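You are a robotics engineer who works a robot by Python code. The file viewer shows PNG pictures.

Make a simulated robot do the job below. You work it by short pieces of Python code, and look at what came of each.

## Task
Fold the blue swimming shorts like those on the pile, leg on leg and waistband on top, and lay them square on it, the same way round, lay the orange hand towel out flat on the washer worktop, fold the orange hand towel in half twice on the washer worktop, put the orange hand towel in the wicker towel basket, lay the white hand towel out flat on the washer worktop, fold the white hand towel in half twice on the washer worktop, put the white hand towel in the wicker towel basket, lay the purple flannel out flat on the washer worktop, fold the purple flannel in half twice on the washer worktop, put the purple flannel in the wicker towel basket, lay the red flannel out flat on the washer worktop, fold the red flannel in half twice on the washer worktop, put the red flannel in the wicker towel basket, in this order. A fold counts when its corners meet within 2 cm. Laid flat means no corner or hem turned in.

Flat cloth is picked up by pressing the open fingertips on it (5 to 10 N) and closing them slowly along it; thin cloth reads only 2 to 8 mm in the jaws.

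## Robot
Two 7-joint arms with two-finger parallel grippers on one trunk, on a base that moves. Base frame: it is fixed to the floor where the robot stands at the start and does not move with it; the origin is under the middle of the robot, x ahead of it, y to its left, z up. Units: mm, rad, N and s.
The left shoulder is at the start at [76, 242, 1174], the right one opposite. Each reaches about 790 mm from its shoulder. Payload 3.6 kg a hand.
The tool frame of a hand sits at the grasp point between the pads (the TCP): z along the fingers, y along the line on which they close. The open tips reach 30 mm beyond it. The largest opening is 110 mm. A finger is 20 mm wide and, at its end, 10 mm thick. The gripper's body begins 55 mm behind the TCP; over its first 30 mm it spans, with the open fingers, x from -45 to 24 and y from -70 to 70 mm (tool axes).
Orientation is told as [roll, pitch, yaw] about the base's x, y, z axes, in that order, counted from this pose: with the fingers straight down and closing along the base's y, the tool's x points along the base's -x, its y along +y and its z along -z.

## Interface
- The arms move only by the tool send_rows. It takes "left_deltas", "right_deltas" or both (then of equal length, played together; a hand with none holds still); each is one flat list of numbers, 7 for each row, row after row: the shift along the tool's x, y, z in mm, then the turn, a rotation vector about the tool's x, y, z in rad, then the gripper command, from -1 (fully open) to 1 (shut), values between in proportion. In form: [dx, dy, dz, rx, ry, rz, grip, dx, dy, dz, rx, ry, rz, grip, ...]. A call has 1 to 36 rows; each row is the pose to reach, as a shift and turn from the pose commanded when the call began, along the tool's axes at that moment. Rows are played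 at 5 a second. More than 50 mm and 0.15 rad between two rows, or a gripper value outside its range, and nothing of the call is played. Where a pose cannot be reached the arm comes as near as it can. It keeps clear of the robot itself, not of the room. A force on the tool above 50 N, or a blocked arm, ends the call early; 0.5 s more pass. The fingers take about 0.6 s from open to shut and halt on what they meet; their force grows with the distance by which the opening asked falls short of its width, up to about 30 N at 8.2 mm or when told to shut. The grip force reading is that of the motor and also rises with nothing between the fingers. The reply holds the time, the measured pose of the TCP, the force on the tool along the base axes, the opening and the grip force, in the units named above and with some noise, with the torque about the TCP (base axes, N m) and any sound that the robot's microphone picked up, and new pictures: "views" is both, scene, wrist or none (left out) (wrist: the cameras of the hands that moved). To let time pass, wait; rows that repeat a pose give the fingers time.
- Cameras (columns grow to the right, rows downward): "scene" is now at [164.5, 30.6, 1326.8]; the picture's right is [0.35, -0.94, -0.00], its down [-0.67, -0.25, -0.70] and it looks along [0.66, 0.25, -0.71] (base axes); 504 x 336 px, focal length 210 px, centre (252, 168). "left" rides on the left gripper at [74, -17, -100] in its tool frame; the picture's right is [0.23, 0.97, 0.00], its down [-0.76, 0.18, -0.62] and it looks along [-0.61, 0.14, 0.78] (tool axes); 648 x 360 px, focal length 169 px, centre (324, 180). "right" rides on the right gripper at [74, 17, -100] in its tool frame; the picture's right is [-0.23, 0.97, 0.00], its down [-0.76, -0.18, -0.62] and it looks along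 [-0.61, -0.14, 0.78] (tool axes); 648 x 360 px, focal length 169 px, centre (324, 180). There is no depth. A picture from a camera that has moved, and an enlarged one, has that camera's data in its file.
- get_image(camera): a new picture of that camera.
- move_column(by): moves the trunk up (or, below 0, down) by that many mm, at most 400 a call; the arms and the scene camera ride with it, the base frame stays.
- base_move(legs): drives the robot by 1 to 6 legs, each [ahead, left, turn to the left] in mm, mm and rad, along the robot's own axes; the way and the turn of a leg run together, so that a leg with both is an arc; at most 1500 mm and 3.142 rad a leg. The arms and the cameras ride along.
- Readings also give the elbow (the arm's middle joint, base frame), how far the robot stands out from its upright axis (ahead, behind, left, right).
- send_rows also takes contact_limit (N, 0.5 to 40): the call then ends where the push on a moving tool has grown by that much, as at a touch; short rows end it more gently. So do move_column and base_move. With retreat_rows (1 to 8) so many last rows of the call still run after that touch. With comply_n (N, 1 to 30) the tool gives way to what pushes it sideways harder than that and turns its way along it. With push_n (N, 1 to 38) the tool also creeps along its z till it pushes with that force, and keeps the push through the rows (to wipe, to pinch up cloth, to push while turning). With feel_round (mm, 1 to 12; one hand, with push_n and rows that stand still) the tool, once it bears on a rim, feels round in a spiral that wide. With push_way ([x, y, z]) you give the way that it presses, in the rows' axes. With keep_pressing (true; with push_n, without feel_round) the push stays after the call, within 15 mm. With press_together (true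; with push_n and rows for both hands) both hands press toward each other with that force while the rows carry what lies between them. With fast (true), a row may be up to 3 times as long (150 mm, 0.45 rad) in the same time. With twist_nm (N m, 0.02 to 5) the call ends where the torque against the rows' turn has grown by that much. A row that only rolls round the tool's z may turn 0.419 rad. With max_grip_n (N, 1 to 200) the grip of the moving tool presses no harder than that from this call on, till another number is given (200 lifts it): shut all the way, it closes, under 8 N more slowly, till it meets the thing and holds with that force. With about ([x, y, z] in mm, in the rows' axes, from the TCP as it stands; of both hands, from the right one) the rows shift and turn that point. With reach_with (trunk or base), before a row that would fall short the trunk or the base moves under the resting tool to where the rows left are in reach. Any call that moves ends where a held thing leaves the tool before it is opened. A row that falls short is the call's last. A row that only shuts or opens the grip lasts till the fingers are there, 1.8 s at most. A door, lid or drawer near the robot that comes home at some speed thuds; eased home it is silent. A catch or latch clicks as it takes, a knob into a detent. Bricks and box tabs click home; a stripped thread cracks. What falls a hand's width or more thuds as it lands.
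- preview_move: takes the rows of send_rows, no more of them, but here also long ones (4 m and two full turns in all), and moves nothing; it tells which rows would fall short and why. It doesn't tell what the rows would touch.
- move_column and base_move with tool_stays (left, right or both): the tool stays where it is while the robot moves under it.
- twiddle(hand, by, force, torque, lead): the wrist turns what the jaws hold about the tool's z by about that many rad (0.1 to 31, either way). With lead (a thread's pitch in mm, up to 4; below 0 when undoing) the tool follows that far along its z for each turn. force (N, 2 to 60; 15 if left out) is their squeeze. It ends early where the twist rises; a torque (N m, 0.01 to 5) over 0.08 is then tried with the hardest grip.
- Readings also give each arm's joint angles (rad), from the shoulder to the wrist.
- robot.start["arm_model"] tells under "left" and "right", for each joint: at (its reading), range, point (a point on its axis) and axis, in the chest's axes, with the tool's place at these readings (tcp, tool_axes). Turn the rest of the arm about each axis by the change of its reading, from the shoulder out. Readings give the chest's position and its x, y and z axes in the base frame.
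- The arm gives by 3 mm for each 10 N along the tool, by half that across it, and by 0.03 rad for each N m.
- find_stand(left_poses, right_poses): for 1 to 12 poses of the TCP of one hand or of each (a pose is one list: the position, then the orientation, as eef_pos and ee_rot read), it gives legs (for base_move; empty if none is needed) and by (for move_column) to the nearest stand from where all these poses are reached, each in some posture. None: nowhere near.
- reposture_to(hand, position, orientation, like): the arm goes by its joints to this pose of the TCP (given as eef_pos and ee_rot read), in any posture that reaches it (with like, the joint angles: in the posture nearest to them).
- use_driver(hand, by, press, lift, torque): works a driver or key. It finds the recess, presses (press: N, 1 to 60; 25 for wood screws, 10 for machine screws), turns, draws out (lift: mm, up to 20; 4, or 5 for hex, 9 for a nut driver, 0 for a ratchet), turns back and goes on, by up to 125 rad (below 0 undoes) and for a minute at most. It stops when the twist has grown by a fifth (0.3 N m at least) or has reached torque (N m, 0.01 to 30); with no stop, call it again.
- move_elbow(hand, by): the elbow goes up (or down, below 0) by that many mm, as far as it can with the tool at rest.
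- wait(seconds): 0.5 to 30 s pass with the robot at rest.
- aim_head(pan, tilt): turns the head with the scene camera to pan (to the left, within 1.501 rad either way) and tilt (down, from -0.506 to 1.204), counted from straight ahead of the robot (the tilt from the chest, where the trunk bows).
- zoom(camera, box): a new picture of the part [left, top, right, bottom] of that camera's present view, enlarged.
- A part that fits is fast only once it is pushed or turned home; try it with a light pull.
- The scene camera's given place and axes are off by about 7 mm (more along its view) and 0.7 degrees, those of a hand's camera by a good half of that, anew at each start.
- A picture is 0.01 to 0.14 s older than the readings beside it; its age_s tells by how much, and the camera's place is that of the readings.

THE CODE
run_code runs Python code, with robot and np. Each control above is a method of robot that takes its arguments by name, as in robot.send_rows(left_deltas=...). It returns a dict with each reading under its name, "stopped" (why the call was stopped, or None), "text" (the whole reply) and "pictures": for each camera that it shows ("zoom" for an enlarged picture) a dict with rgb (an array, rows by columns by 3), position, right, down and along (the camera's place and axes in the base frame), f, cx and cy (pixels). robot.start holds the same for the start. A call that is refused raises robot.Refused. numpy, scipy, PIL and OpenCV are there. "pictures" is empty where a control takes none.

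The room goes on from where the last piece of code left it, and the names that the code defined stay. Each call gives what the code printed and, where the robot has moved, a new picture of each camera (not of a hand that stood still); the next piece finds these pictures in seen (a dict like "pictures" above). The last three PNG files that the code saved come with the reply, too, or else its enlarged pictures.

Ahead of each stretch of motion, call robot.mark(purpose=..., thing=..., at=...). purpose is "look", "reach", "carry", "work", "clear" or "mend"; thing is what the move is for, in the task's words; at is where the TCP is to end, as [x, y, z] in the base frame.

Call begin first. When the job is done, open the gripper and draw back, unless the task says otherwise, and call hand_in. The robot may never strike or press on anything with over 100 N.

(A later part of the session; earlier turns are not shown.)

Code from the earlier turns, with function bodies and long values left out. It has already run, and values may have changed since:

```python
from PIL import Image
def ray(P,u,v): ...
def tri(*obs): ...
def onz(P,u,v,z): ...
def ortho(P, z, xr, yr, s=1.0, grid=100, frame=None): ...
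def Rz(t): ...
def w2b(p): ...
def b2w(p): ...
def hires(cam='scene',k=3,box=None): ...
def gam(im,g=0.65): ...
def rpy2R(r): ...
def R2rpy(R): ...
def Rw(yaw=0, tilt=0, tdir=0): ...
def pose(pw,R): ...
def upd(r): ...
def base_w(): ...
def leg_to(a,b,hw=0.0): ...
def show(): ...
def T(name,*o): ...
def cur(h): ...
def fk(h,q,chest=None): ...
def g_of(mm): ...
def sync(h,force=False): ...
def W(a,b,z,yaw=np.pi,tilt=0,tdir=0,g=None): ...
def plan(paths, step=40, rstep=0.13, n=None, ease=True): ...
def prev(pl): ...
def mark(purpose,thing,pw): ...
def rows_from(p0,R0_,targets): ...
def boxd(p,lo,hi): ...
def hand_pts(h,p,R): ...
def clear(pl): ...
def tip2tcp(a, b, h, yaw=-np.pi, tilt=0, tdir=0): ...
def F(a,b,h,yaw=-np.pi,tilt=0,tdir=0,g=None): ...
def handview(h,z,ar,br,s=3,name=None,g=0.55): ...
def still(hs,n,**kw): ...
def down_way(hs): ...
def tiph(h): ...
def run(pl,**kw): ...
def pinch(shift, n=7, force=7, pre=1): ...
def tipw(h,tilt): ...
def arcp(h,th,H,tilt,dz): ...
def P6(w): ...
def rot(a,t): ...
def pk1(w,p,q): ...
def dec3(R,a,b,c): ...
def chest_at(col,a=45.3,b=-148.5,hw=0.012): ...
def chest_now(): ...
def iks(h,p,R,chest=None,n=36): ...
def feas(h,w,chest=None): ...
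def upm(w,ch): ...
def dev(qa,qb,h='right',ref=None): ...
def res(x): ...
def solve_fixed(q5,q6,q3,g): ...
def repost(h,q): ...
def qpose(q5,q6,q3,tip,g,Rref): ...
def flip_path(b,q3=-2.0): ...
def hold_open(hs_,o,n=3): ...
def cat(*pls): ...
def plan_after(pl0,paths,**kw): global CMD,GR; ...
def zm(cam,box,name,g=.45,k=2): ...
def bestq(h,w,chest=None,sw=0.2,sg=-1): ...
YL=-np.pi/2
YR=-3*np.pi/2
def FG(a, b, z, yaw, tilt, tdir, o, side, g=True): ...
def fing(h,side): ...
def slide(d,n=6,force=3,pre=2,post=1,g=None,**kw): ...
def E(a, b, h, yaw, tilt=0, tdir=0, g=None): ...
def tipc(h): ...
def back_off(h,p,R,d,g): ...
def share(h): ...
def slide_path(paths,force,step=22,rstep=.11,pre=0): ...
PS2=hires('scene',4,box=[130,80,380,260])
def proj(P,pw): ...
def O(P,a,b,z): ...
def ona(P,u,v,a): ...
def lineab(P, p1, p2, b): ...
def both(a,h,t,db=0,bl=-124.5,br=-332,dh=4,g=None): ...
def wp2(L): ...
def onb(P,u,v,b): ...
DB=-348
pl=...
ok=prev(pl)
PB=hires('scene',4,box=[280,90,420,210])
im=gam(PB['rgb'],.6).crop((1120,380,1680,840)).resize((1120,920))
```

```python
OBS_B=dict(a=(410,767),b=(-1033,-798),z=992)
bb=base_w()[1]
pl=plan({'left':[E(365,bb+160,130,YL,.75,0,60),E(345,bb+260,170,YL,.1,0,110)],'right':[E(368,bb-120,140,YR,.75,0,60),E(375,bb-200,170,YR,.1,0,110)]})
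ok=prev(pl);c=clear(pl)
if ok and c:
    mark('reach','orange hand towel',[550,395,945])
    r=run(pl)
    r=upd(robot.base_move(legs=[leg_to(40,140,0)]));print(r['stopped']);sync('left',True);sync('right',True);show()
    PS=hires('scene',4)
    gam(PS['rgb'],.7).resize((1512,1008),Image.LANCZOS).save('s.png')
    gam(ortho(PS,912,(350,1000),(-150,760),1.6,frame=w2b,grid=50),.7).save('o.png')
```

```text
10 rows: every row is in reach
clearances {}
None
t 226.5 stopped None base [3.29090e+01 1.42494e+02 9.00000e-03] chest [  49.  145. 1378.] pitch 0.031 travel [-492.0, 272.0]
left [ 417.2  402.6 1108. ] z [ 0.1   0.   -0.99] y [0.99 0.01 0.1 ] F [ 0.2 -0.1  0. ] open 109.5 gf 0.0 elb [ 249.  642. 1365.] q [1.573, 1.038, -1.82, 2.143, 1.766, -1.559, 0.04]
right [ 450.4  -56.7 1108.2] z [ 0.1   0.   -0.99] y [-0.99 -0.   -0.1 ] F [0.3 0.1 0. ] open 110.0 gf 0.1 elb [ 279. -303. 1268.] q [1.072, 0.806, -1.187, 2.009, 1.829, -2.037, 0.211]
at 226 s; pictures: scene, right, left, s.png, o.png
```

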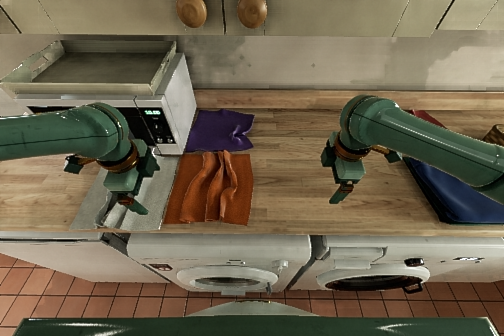

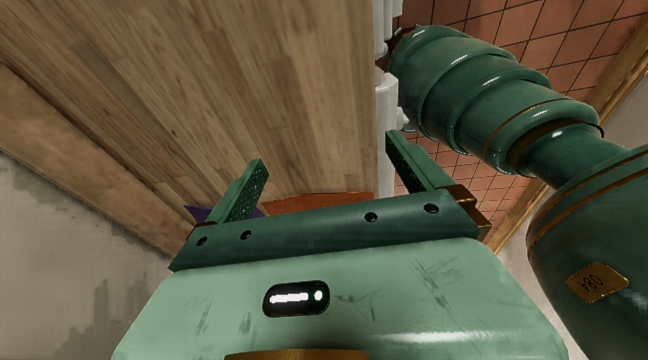

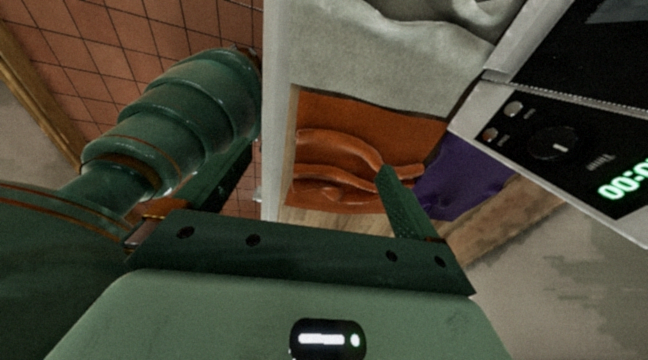

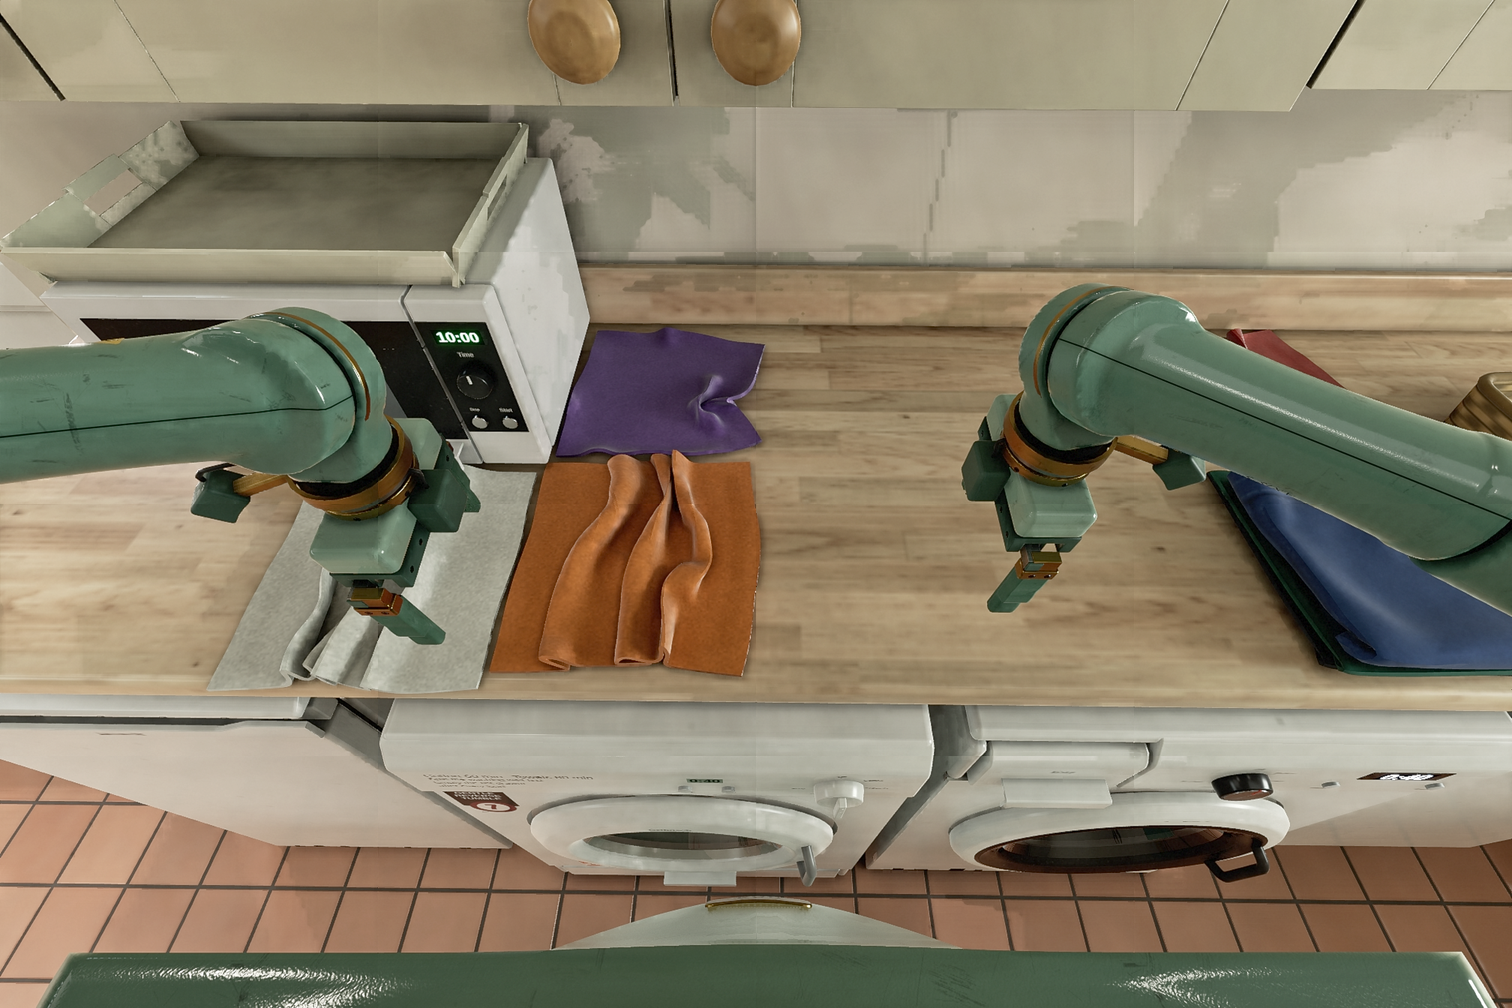

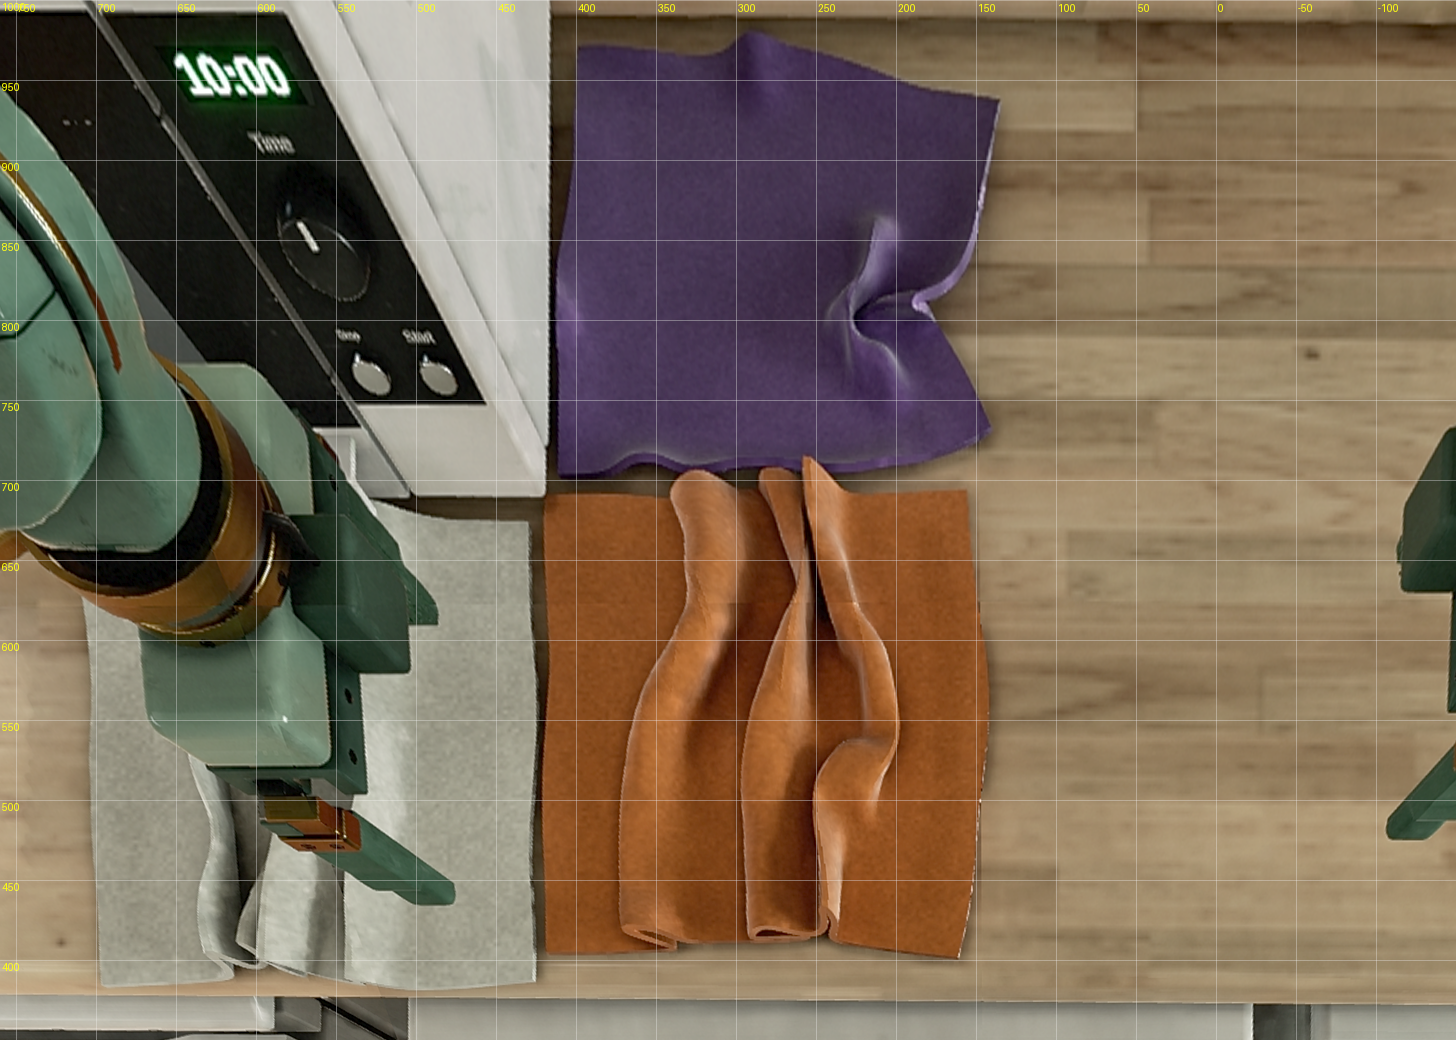

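```python
pl=plan({'left':[E(520,400,70,YL,.03,0,110),E(548,399,9,YL,0,0,110)],'right':[E(530,135,75,YR,.03,0,110),E(548,166,13,YR,0,0,110)]})
ok=prev(pl);c=clear(pl)
if ok and c:
    mark('reach','orange hand towel',[548,166,945])
    r=run(pl)
    mark('work','orange hand towel',[548,-24,945])
    r=run(still(['left','right'],4),push_n=5,push_way=down_way(['left','right']));show();print(tipc('left'),tipc('right'))
    r=slide({'left':(0,0),'right':(0,-180)},n=10,force=5,pre=0,post=0);show();print(tipc('left'),tipc('right'))
    PS=hires('scene',4,box=[130,130,350,240])
    gam(ortho(PS,912,(350,750),(-200,500),2,frame=w2b,grid=50),.7).save('o.png')
```

```text
9 rows: every row is in reach
clearances {}
t 229.9 stopped None base [3.28490e+01 1.42303e+02 9.00000e-03] chest [  48.  144. 1378.] pitch 0.030 travel [-492.0, 272.0]
left [547.3 398.4 942.7] z [ 0. -0. -1.] y [ 1. -0.  0.] F [1.7 0.9 5.4] open 109.5 gf 0.1 elb [ 324.  527. 1267.] q [1.21, 0.555, -1.728, 1.129, 1.766, -1.299, -0.571]
right [547.8 166.1 948.3] z [ 0. -0. -1.] y [-1.  0. -0.] F [-0.6  0.3  4. ] open 109.9 gf 0.0 elb [ 328.    0. 1232.] q [1.059, -0.225, -1.276, 0.503, 1.403, -1.545, -0.379]
[547.5 398.4   4.7] [547.9 166.   10.3]
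t 232.4 stopped None base [3.28490e+01 1.42303e+02 9.00000e-03] chest [  49.  144. 1378.] pitch 0.030 travel [-492.0, 272.0]
left [547.3 398.4 942.8] z [ 0. -0. -1.] y [ 1. -0.  0.] F [1.2 0.9 5. ] open 109.5 gf 0.0 elb [ 324.  527. 1267.] q [1.21, 0.555, -1.728, 1.129, 1.766, -1.299, -0.571]
right [548.3 -13.  949.3] z [ 0.01  0.   -1.  ] y [-1.   -0.   -0.01] F [-0.2  2.   5. ] open 110.0 gf 0.0 elb [ 317. -176. 1202.] q [0.948, 0.346, -1.192, 1.114, 1.477, -1.682, -0.361]
[547.4 398.4   4.8] [548.5 -13.   11.3]
at 232 s; pictures: scene, right, left, o.png
```

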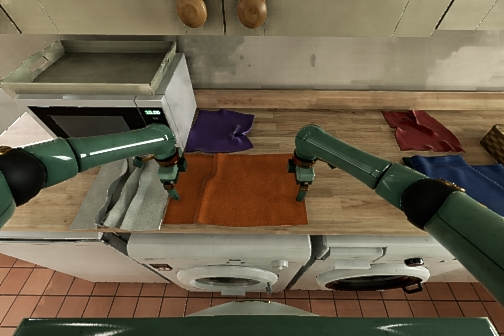

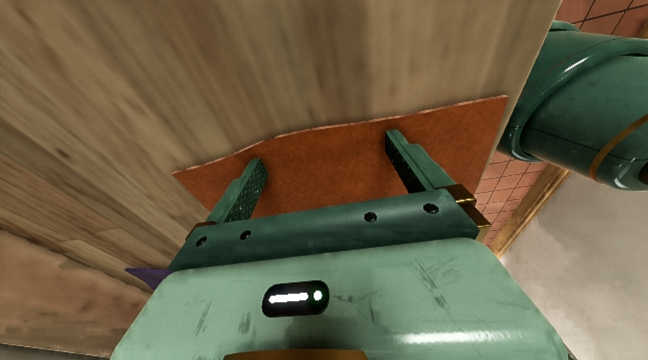

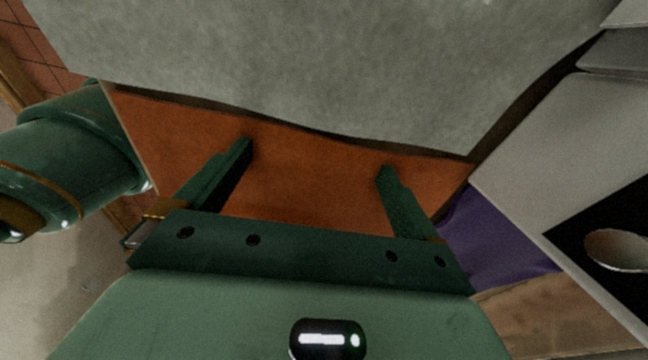

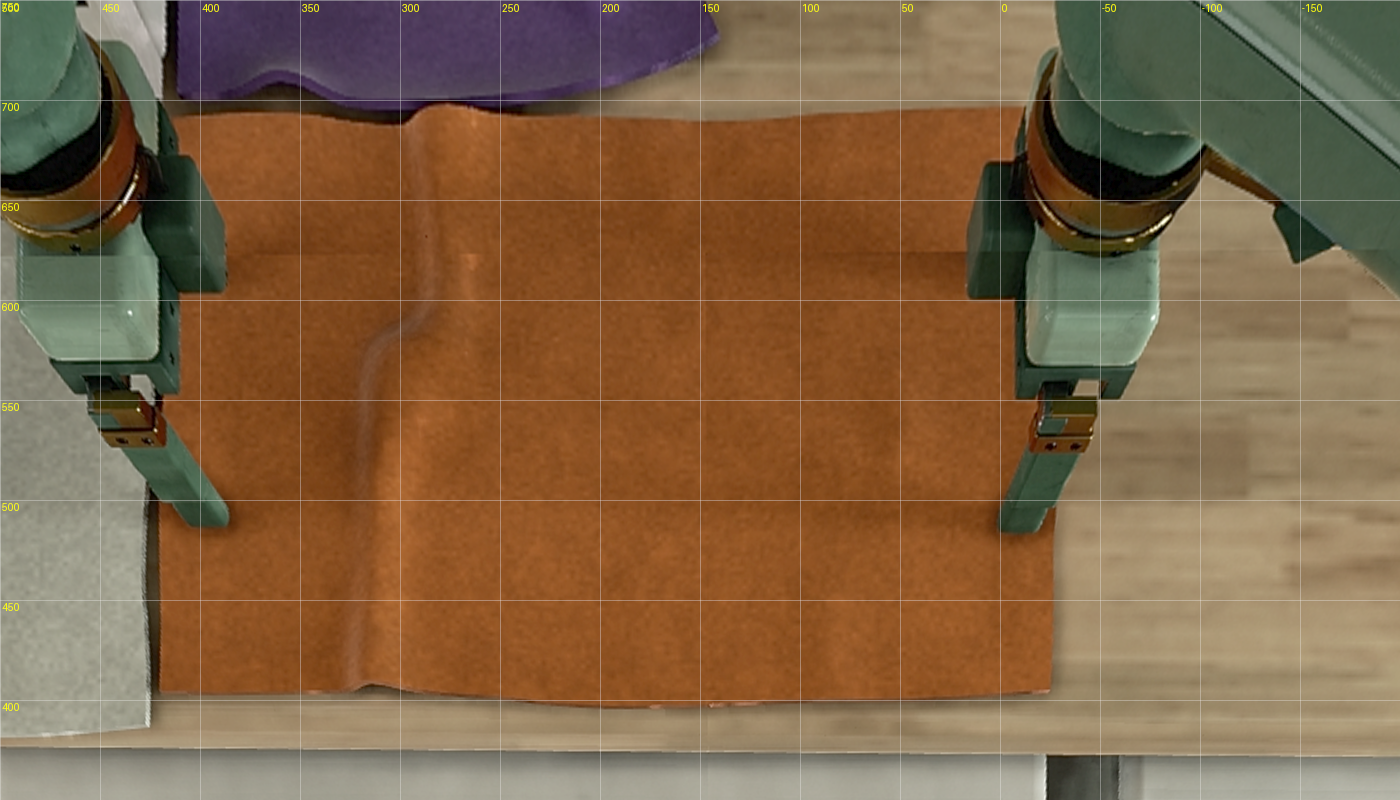

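```python
r=slide({'left':(0,0),'right':(0,-35)},n=4,force=6,pre=0,post=0);show();print(tipc('left'),tipc('right'))
PS=hires('scene',4,box=[130,130,350,240])
gam(ortho(PS,912,(350,750),(-200,500),2,frame=w2b,grid=50),.7).save('o.png')
```

```text
t 233.6 stopped None base [3.29440e+01 1.42273e+02 9.00000e-03] chest [  48.  144. 1378.] pitch 0.030 travel [-492.0, 272.0]
left [547.6 397.1 942.8] z [ 0. -0. -1.] y [ 1. -0.  0.] F [ 1.  -1.9  6.1] open 109.5 gf 0.1 elb [ 325.  526. 1266.] q [1.208, 0.553, -1.726, 1.126, 1.768, -1.297, -0.576]
right [547.7 -46.3 949.2] z [ 0.01  0.01 -1.  ] y [-1.   -0.01 -0.01] F [0.5 5.5 5.7] open 110.0 gf 0.6 elb [ 309. -199. 1203.] q [0.932, 0.421, -1.171, 1.147, 1.489, -1.67, -0.417]
[547.7 397.    4.8] [547.9 -46.1  11.2]
at 234 s; pictures: scene, right, o.png
```

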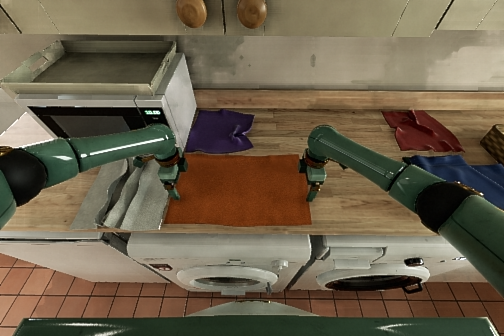

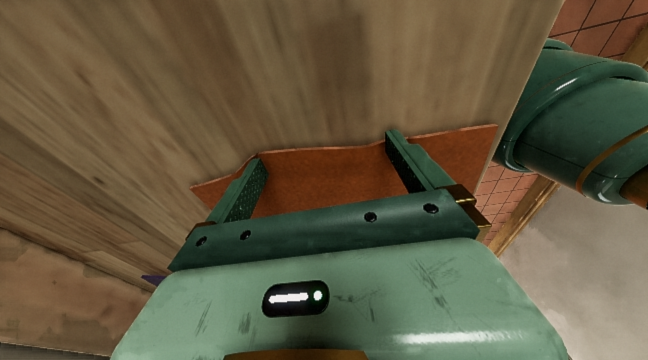

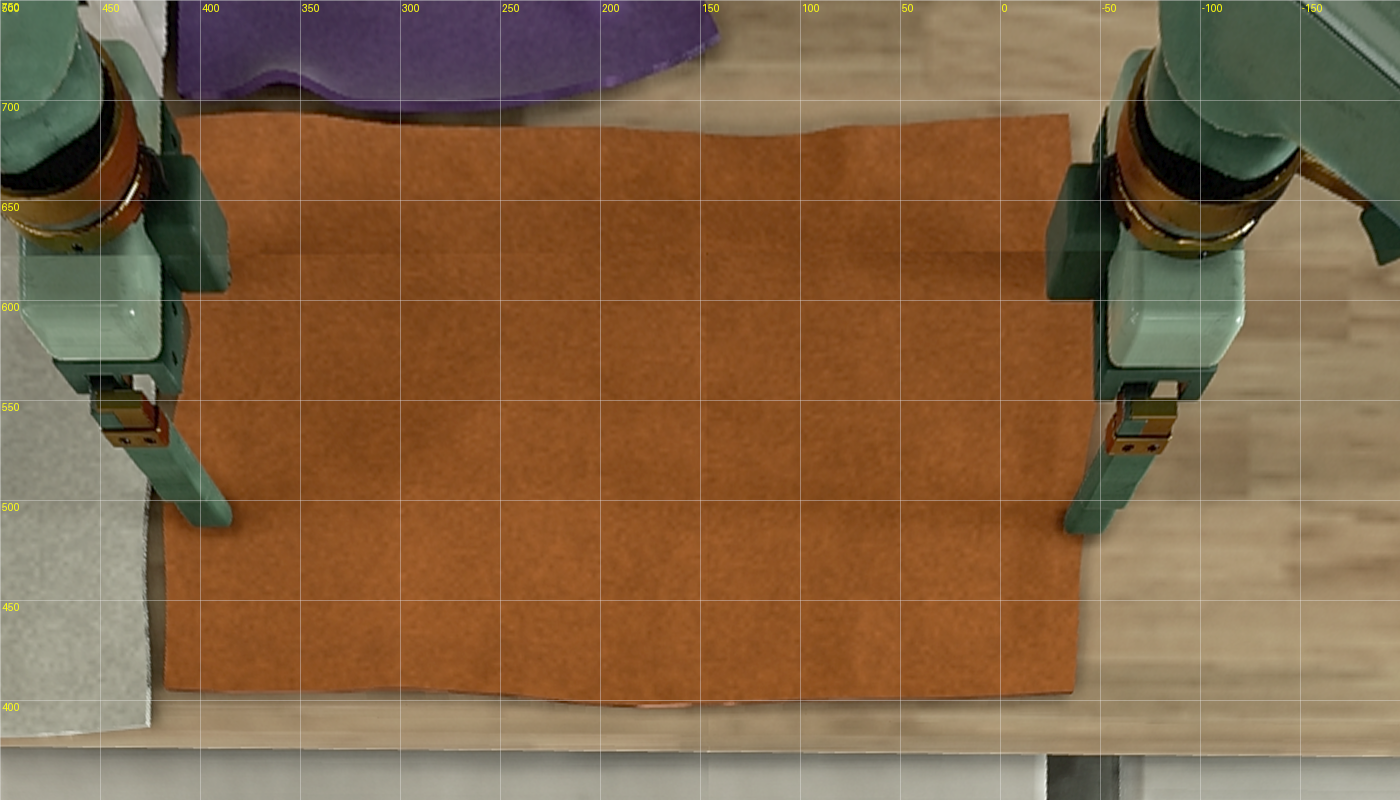

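```python
PL=handview('left',912.7,(380,720),(330,470),4,'l.png');PR=handview('right',919,(380,720),(-100,40),4,'r.png')
a=Image.open('l.png');b=Image.open('r.png');c=Image.new('RGB',(a.width*2+10,a.height));c.paste(a,(0,0));c.paste(b,(a.width+10,0));c.save('lr.png')
import os;os.remove('l.png');os.remove('r.png')
print(share('left'),share('right'))
```

```text
(-24.5, 6.1) (-24.0, 5.7)
at 234 s; pictures: lr.png
```

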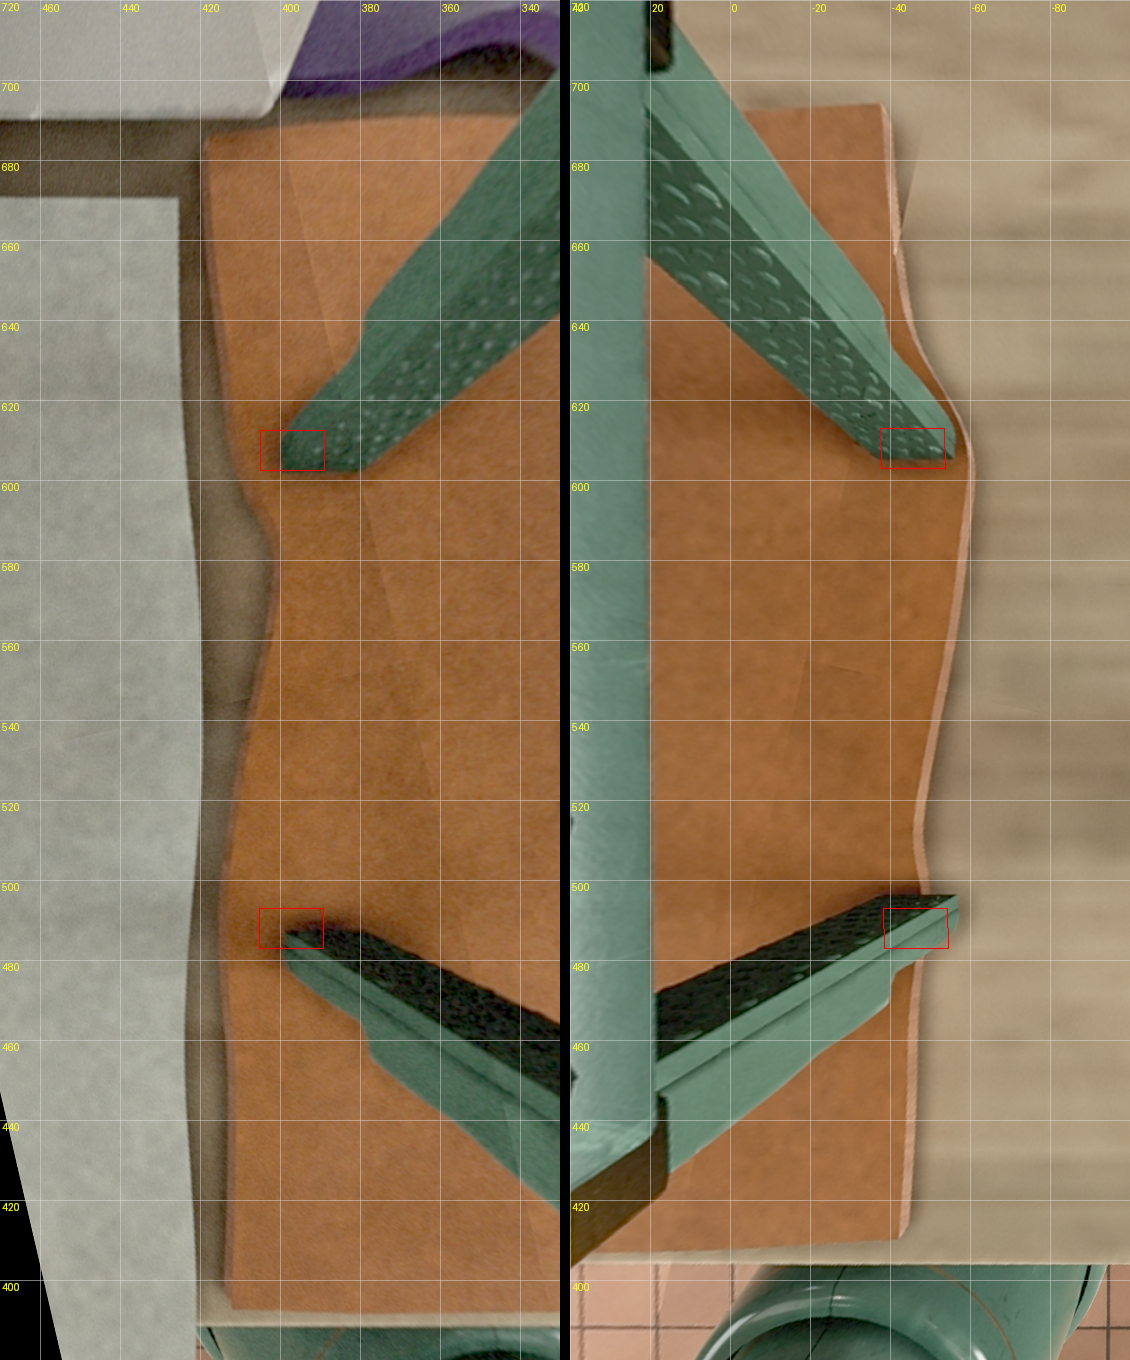

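```python
mark('clear','orange hand towel',[543,390,985])
pl=plan({'left':[E(547,397,22,YL,0,0,110),E(543,389,45,YL,0,0,72)],'right':[E(548,-44,28,YR,0,0,110),E(548.5,-20,50,YR,0,0,72)]},step=25)
r=run(pl);r=upd(robot.wait(seconds=1));show()
PS=hires('scene',4,box=[130,130,350,240])
gam(ortho(PS,912,(350,750),(-200,500),2,frame=w2b,grid=50),.7).save('o.png')
def hv2(zl,zr,ar,bl,br,s=3,g=.55):
    PL=handview('left',zl,ar,bl,s,'l.png',g);PR=handview('right',zr,ar,br,s,'r.png',g)
    a=Image.open('l.png');b=Image.open('r.png');c=Image.new('RGB',(a.width+b.width+10,a.height));c.paste(a,(0,0));c.paste(b,(a.width+10,0));c.save('lr.png')
    os.remove('l.png');os.remove('r.png');return PL,PR
PL,PR=hv2(916,919,(380,720),(300,470),(-100,70))
```

```text
t 235.7 stopped None base [3.29440e+01 1.42273e+02 9.00000e-03] chest [  49.  144. 1378.] pitch 0.031 travel [-492.0, 272.0]
left [542.9 390.2 979.7] z [ 0.  0. -1.] y [ 1. -0.  0.] F [ 0.1 -0.   0. ] open 72.0 gf 0.1 elb [ 324.  541. 1287.] q [1.279, 0.606, -1.728, 1.269, 1.794, -1.386, -0.461]
right [549.3 -23.6 984.6] z [-0.01 -0.   -1.  ] y [-1.    0.01  0.01] F [0.1 0.1 0.2] open 72.0 gf 0.1 elb [ 319. -194. 1216.] q [0.99, 0.401, -1.176, 1.21, 1.571, -1.799, -0.278]
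at 236 s; pictures: scene, right, left, o.png, lr.png
```

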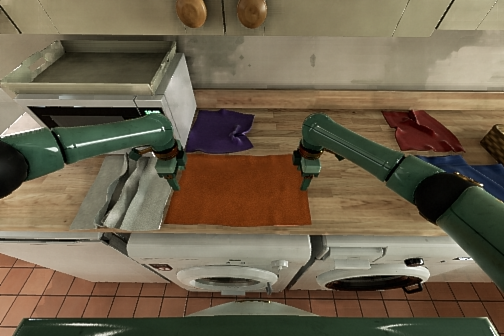

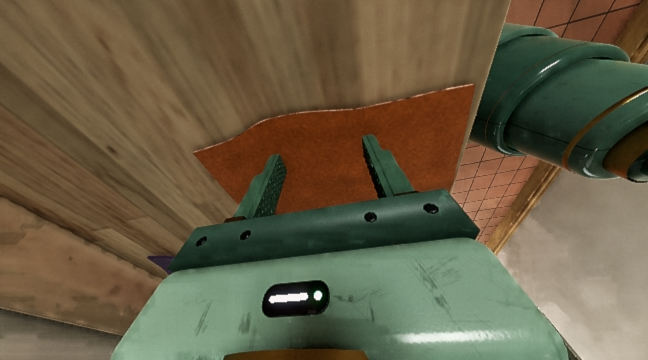

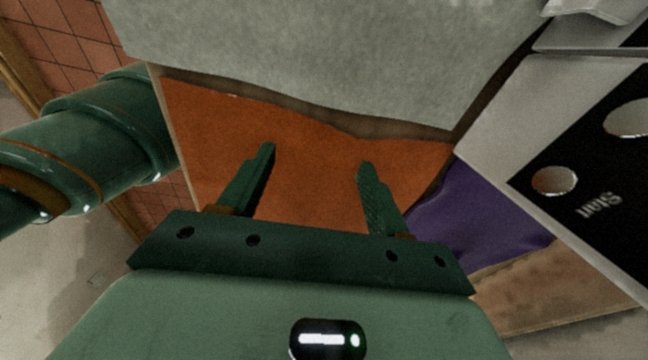

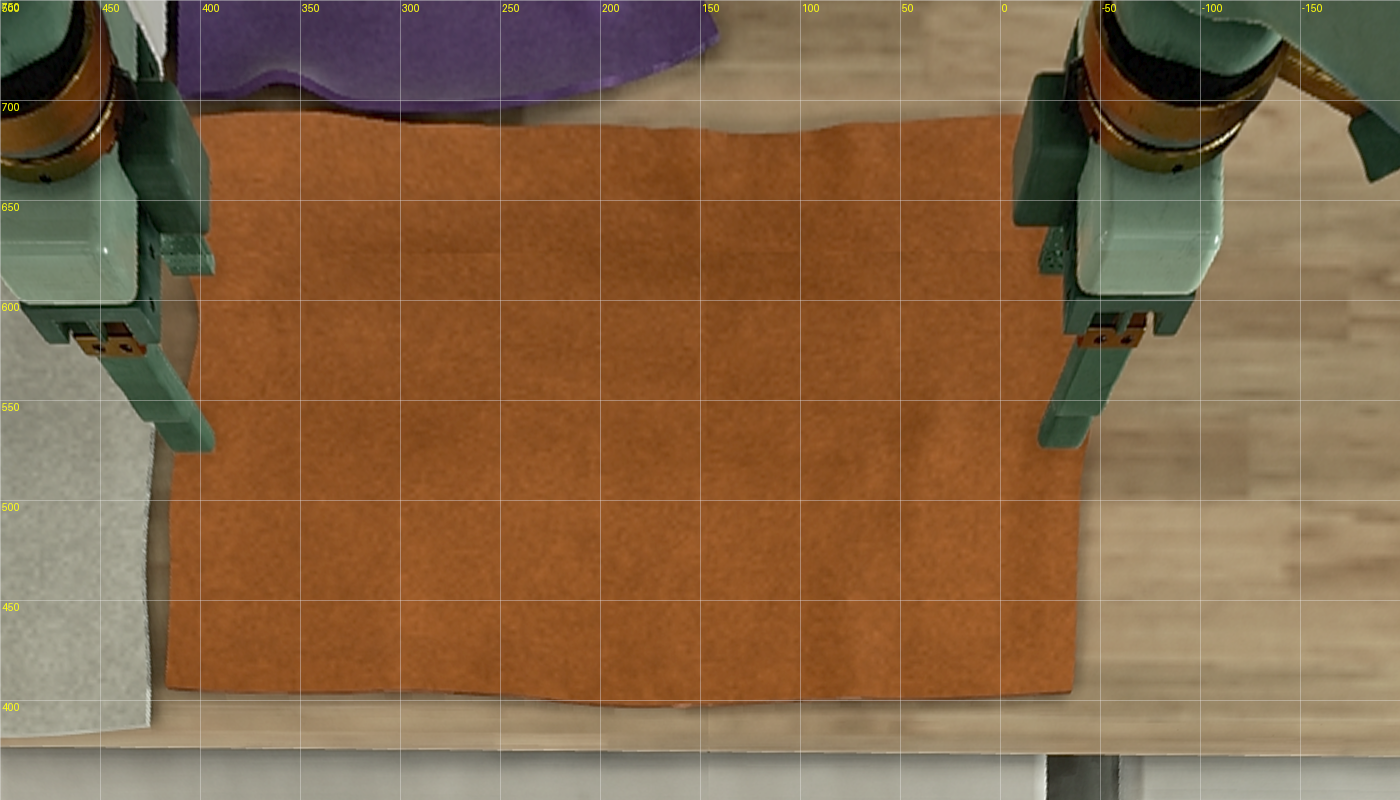

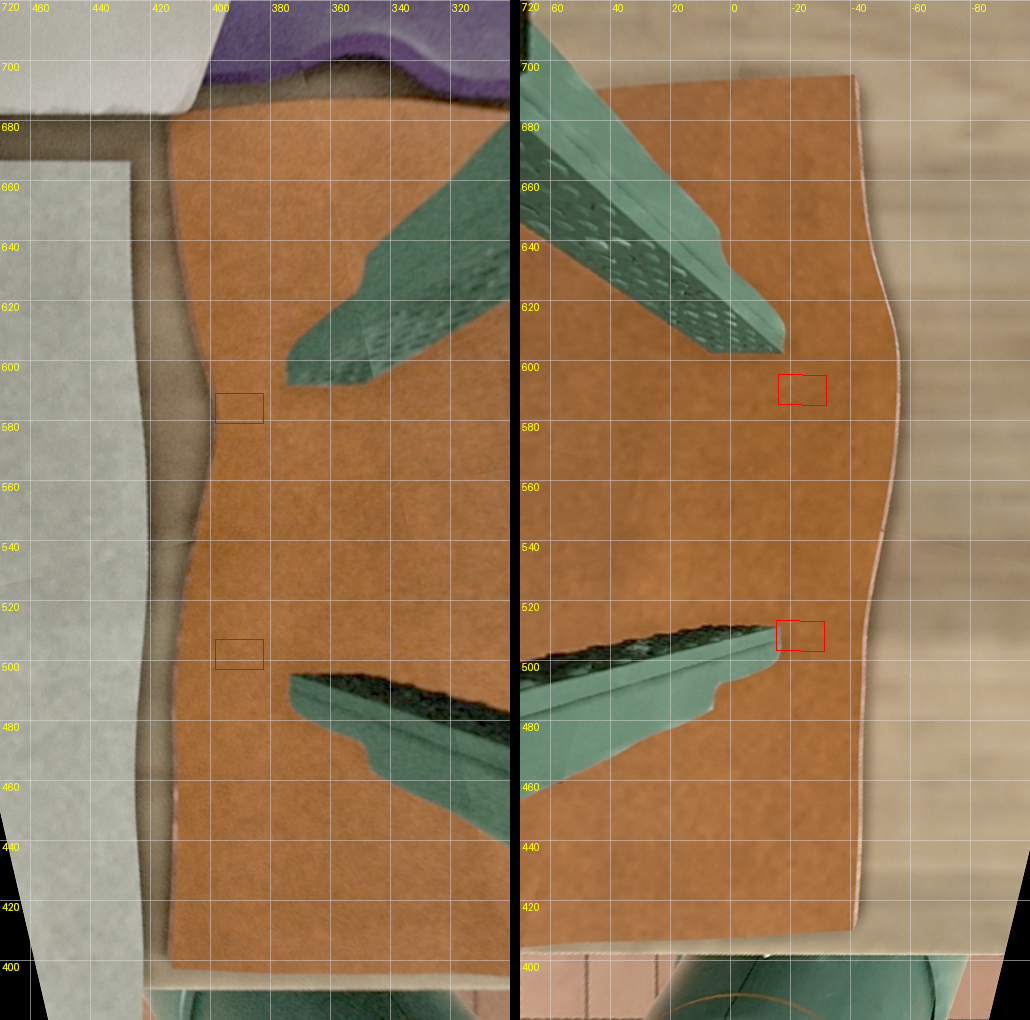

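```python
mark('reach','orange hand towel',[543,379,943])
pl=plan({'left':[E(543,379,8,YL,0,0,72)],'right':[E(549,-14,14,YR,0,0,72)]},step=22)
r=run(pl)
r=run(still(['left','right'],3),push_n=7,push_way=down_way(['left','right']));print(tipc('left'),tipc('right'),share('left'),share('right'))
r=pinch({'left':(0,0),'right':(0,0)},n=7,force=7,pre=0);show();print(tipc('left'),tipc('right'))
PS=hires('scene',4,box=[130,130,350,240])
gam(ortho(PS,912,(350,750),(-200,500),2,frame=w2b,grid=50),.7).save('o.png')
PL,PR=hv2(916,919,(380,720),(300,470),(-100,70))
```

```text
[542.8 379.5   4.4] [548.8 -13.9  11.2] (17.9, 5.1) (-16.6, 5.4)
t 246.4 stopped None base [3.28490e+01 1.42303e+02 9.00000e-03] chest [  48.  144. 1378.] pitch 0.030 travel [-492.0, 272.0]
left [543.4 379.6 942.1] z [-0.   -0.01 -1.  ] y [ 1.    0.01 -0.  ] F [ 0.7 -1.4  7.1] open 6.6 gf 7.4 elb [ 327.  520. 1263.] q [1.199, 0.529, -1.712, 1.14, 1.759, -1.321, -0.524]
right [548.7 -13.3 948.9] z [-0. -0. -1.] y [-1.  0.  0.] F [-1.3  0.2  7.5] open 5.0 gf 29.8 elb [ 317. -174. 1202.] q [0.949, 0.333, -1.183, 1.091, 1.482, -1.695, -0.363]
[543.2 379.4   4.1] [548.6 -13.4  10.9]
at 246 s; pictures: scene, right, left, o.png, lr.png
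```

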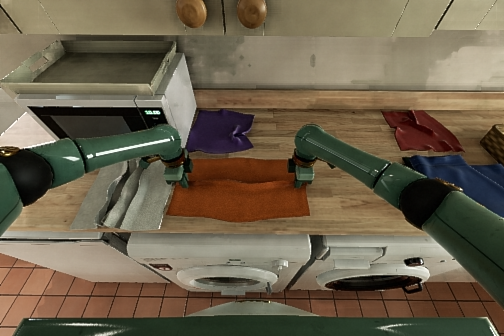

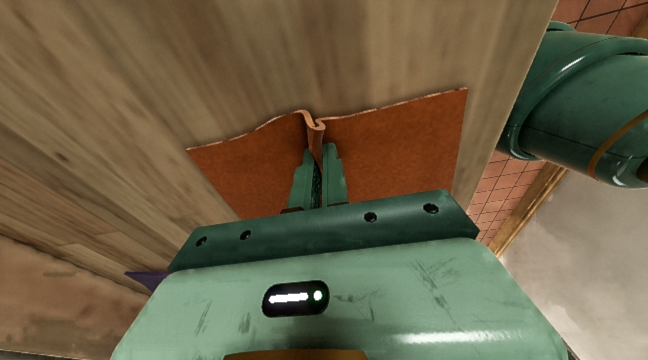

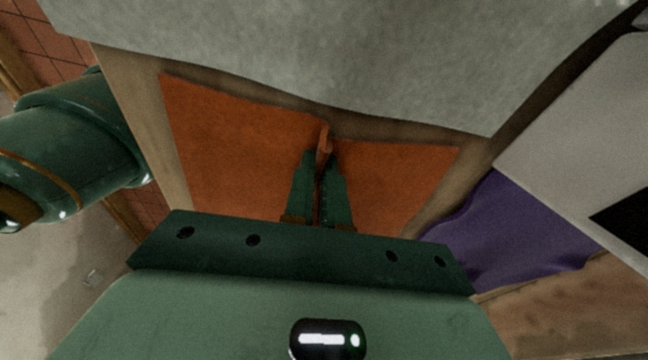

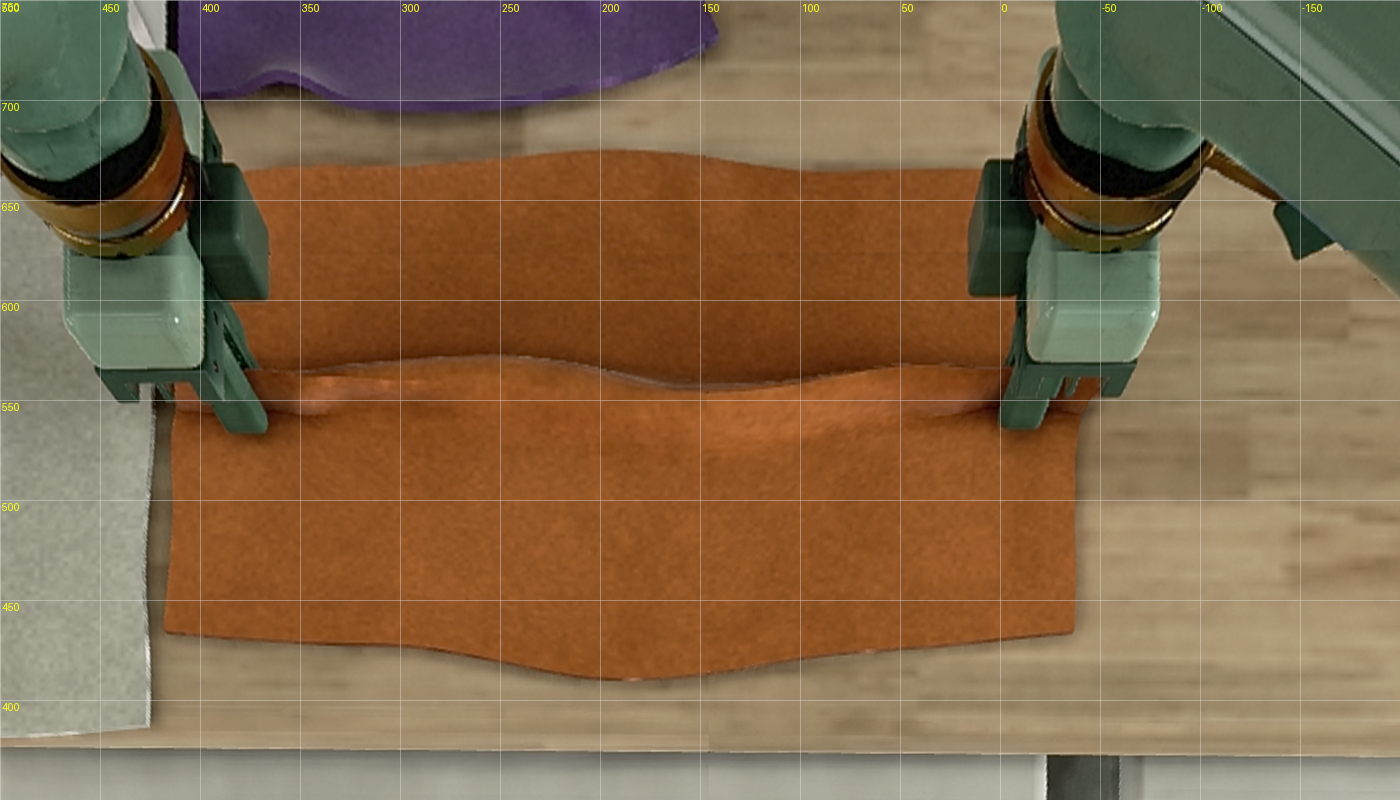

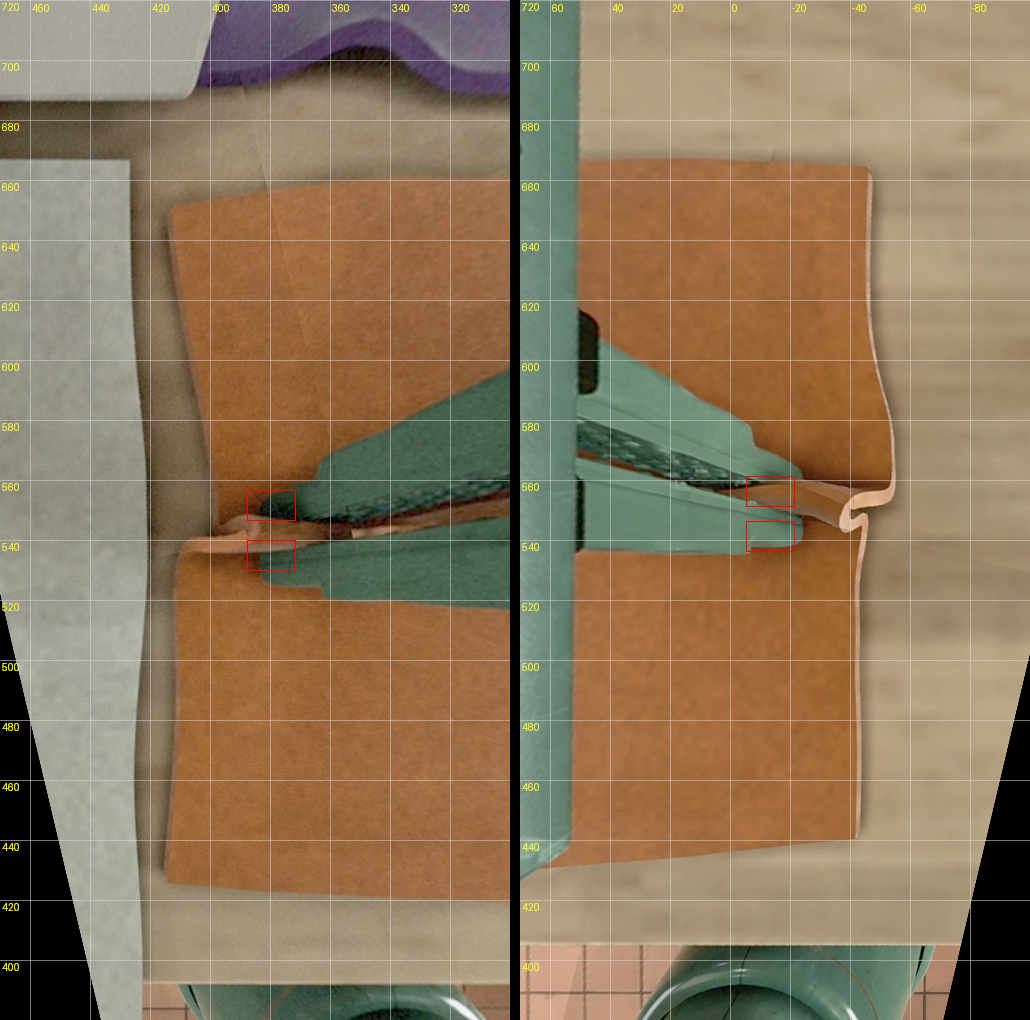

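```python
def pair(a,h,t,bl,br,g=None,dh=5.5,da=3): return E(a-da,bl,h,YL,t,0,g),E(a+da,br,h+dh,YR,t,0,g)
mark('work','orange hand towel',[470,320,950])
pl=plan(wp2([pair(546,14,0,380,-14.5),pair(552,70,.05,372,-24),pair(580,125,.2,345,-52),pair(620,145,.3,320,-77)]),step=26)
ok=prev(pl);c=clear(pl)
if ok and c:
    r=run(pl);show()
    PS=hires('scene',4,box=[130,100,350,240]);gam(PS['rgb'],.7).crop((560,400,1460,960)).resize((1350,840)).save('s.png')
    PL=hires('left',2);PR=hires('right',2)
    gam(PL['rgb'],.6).save('l.png');gam(PR['rgb'],.6).save('r.png')
```

```text
9 rows: every row is in reach
clearances {}
t 248.8 stopped None base [3.28490e+01 1.42303e+02 9.00000e-03] chest [  49.  144. 1378.] pitch 0.031 travel [-492.0, 272.0]
left [ 607.7  319.1 1078.4] z [ 0.29  0.01 -0.96] y [ 0.96 -0.    0.29] F [ 0.  -0.6 -0.4] open 6.4 gf 6.7 elb [ 348.  514. 1323.] q [1.419, 0.51, -1.66, 1.363, 1.602, -1.403, -0.232]
right [ 614.7  -78.  1084. ] z [ 0.29  0.01 -0.96] y [-0.96 -0.   -0.29] F [0.1 0.8 0.1] open 5.0 gf 30.1 elb [ 319. -240. 1252.] q [1.082, 0.557, -1.07, 1.365, 1.45, -1.721, -0.368]
at 251 s; pictures: scene, right, left, s.png, l.png, r.png
```

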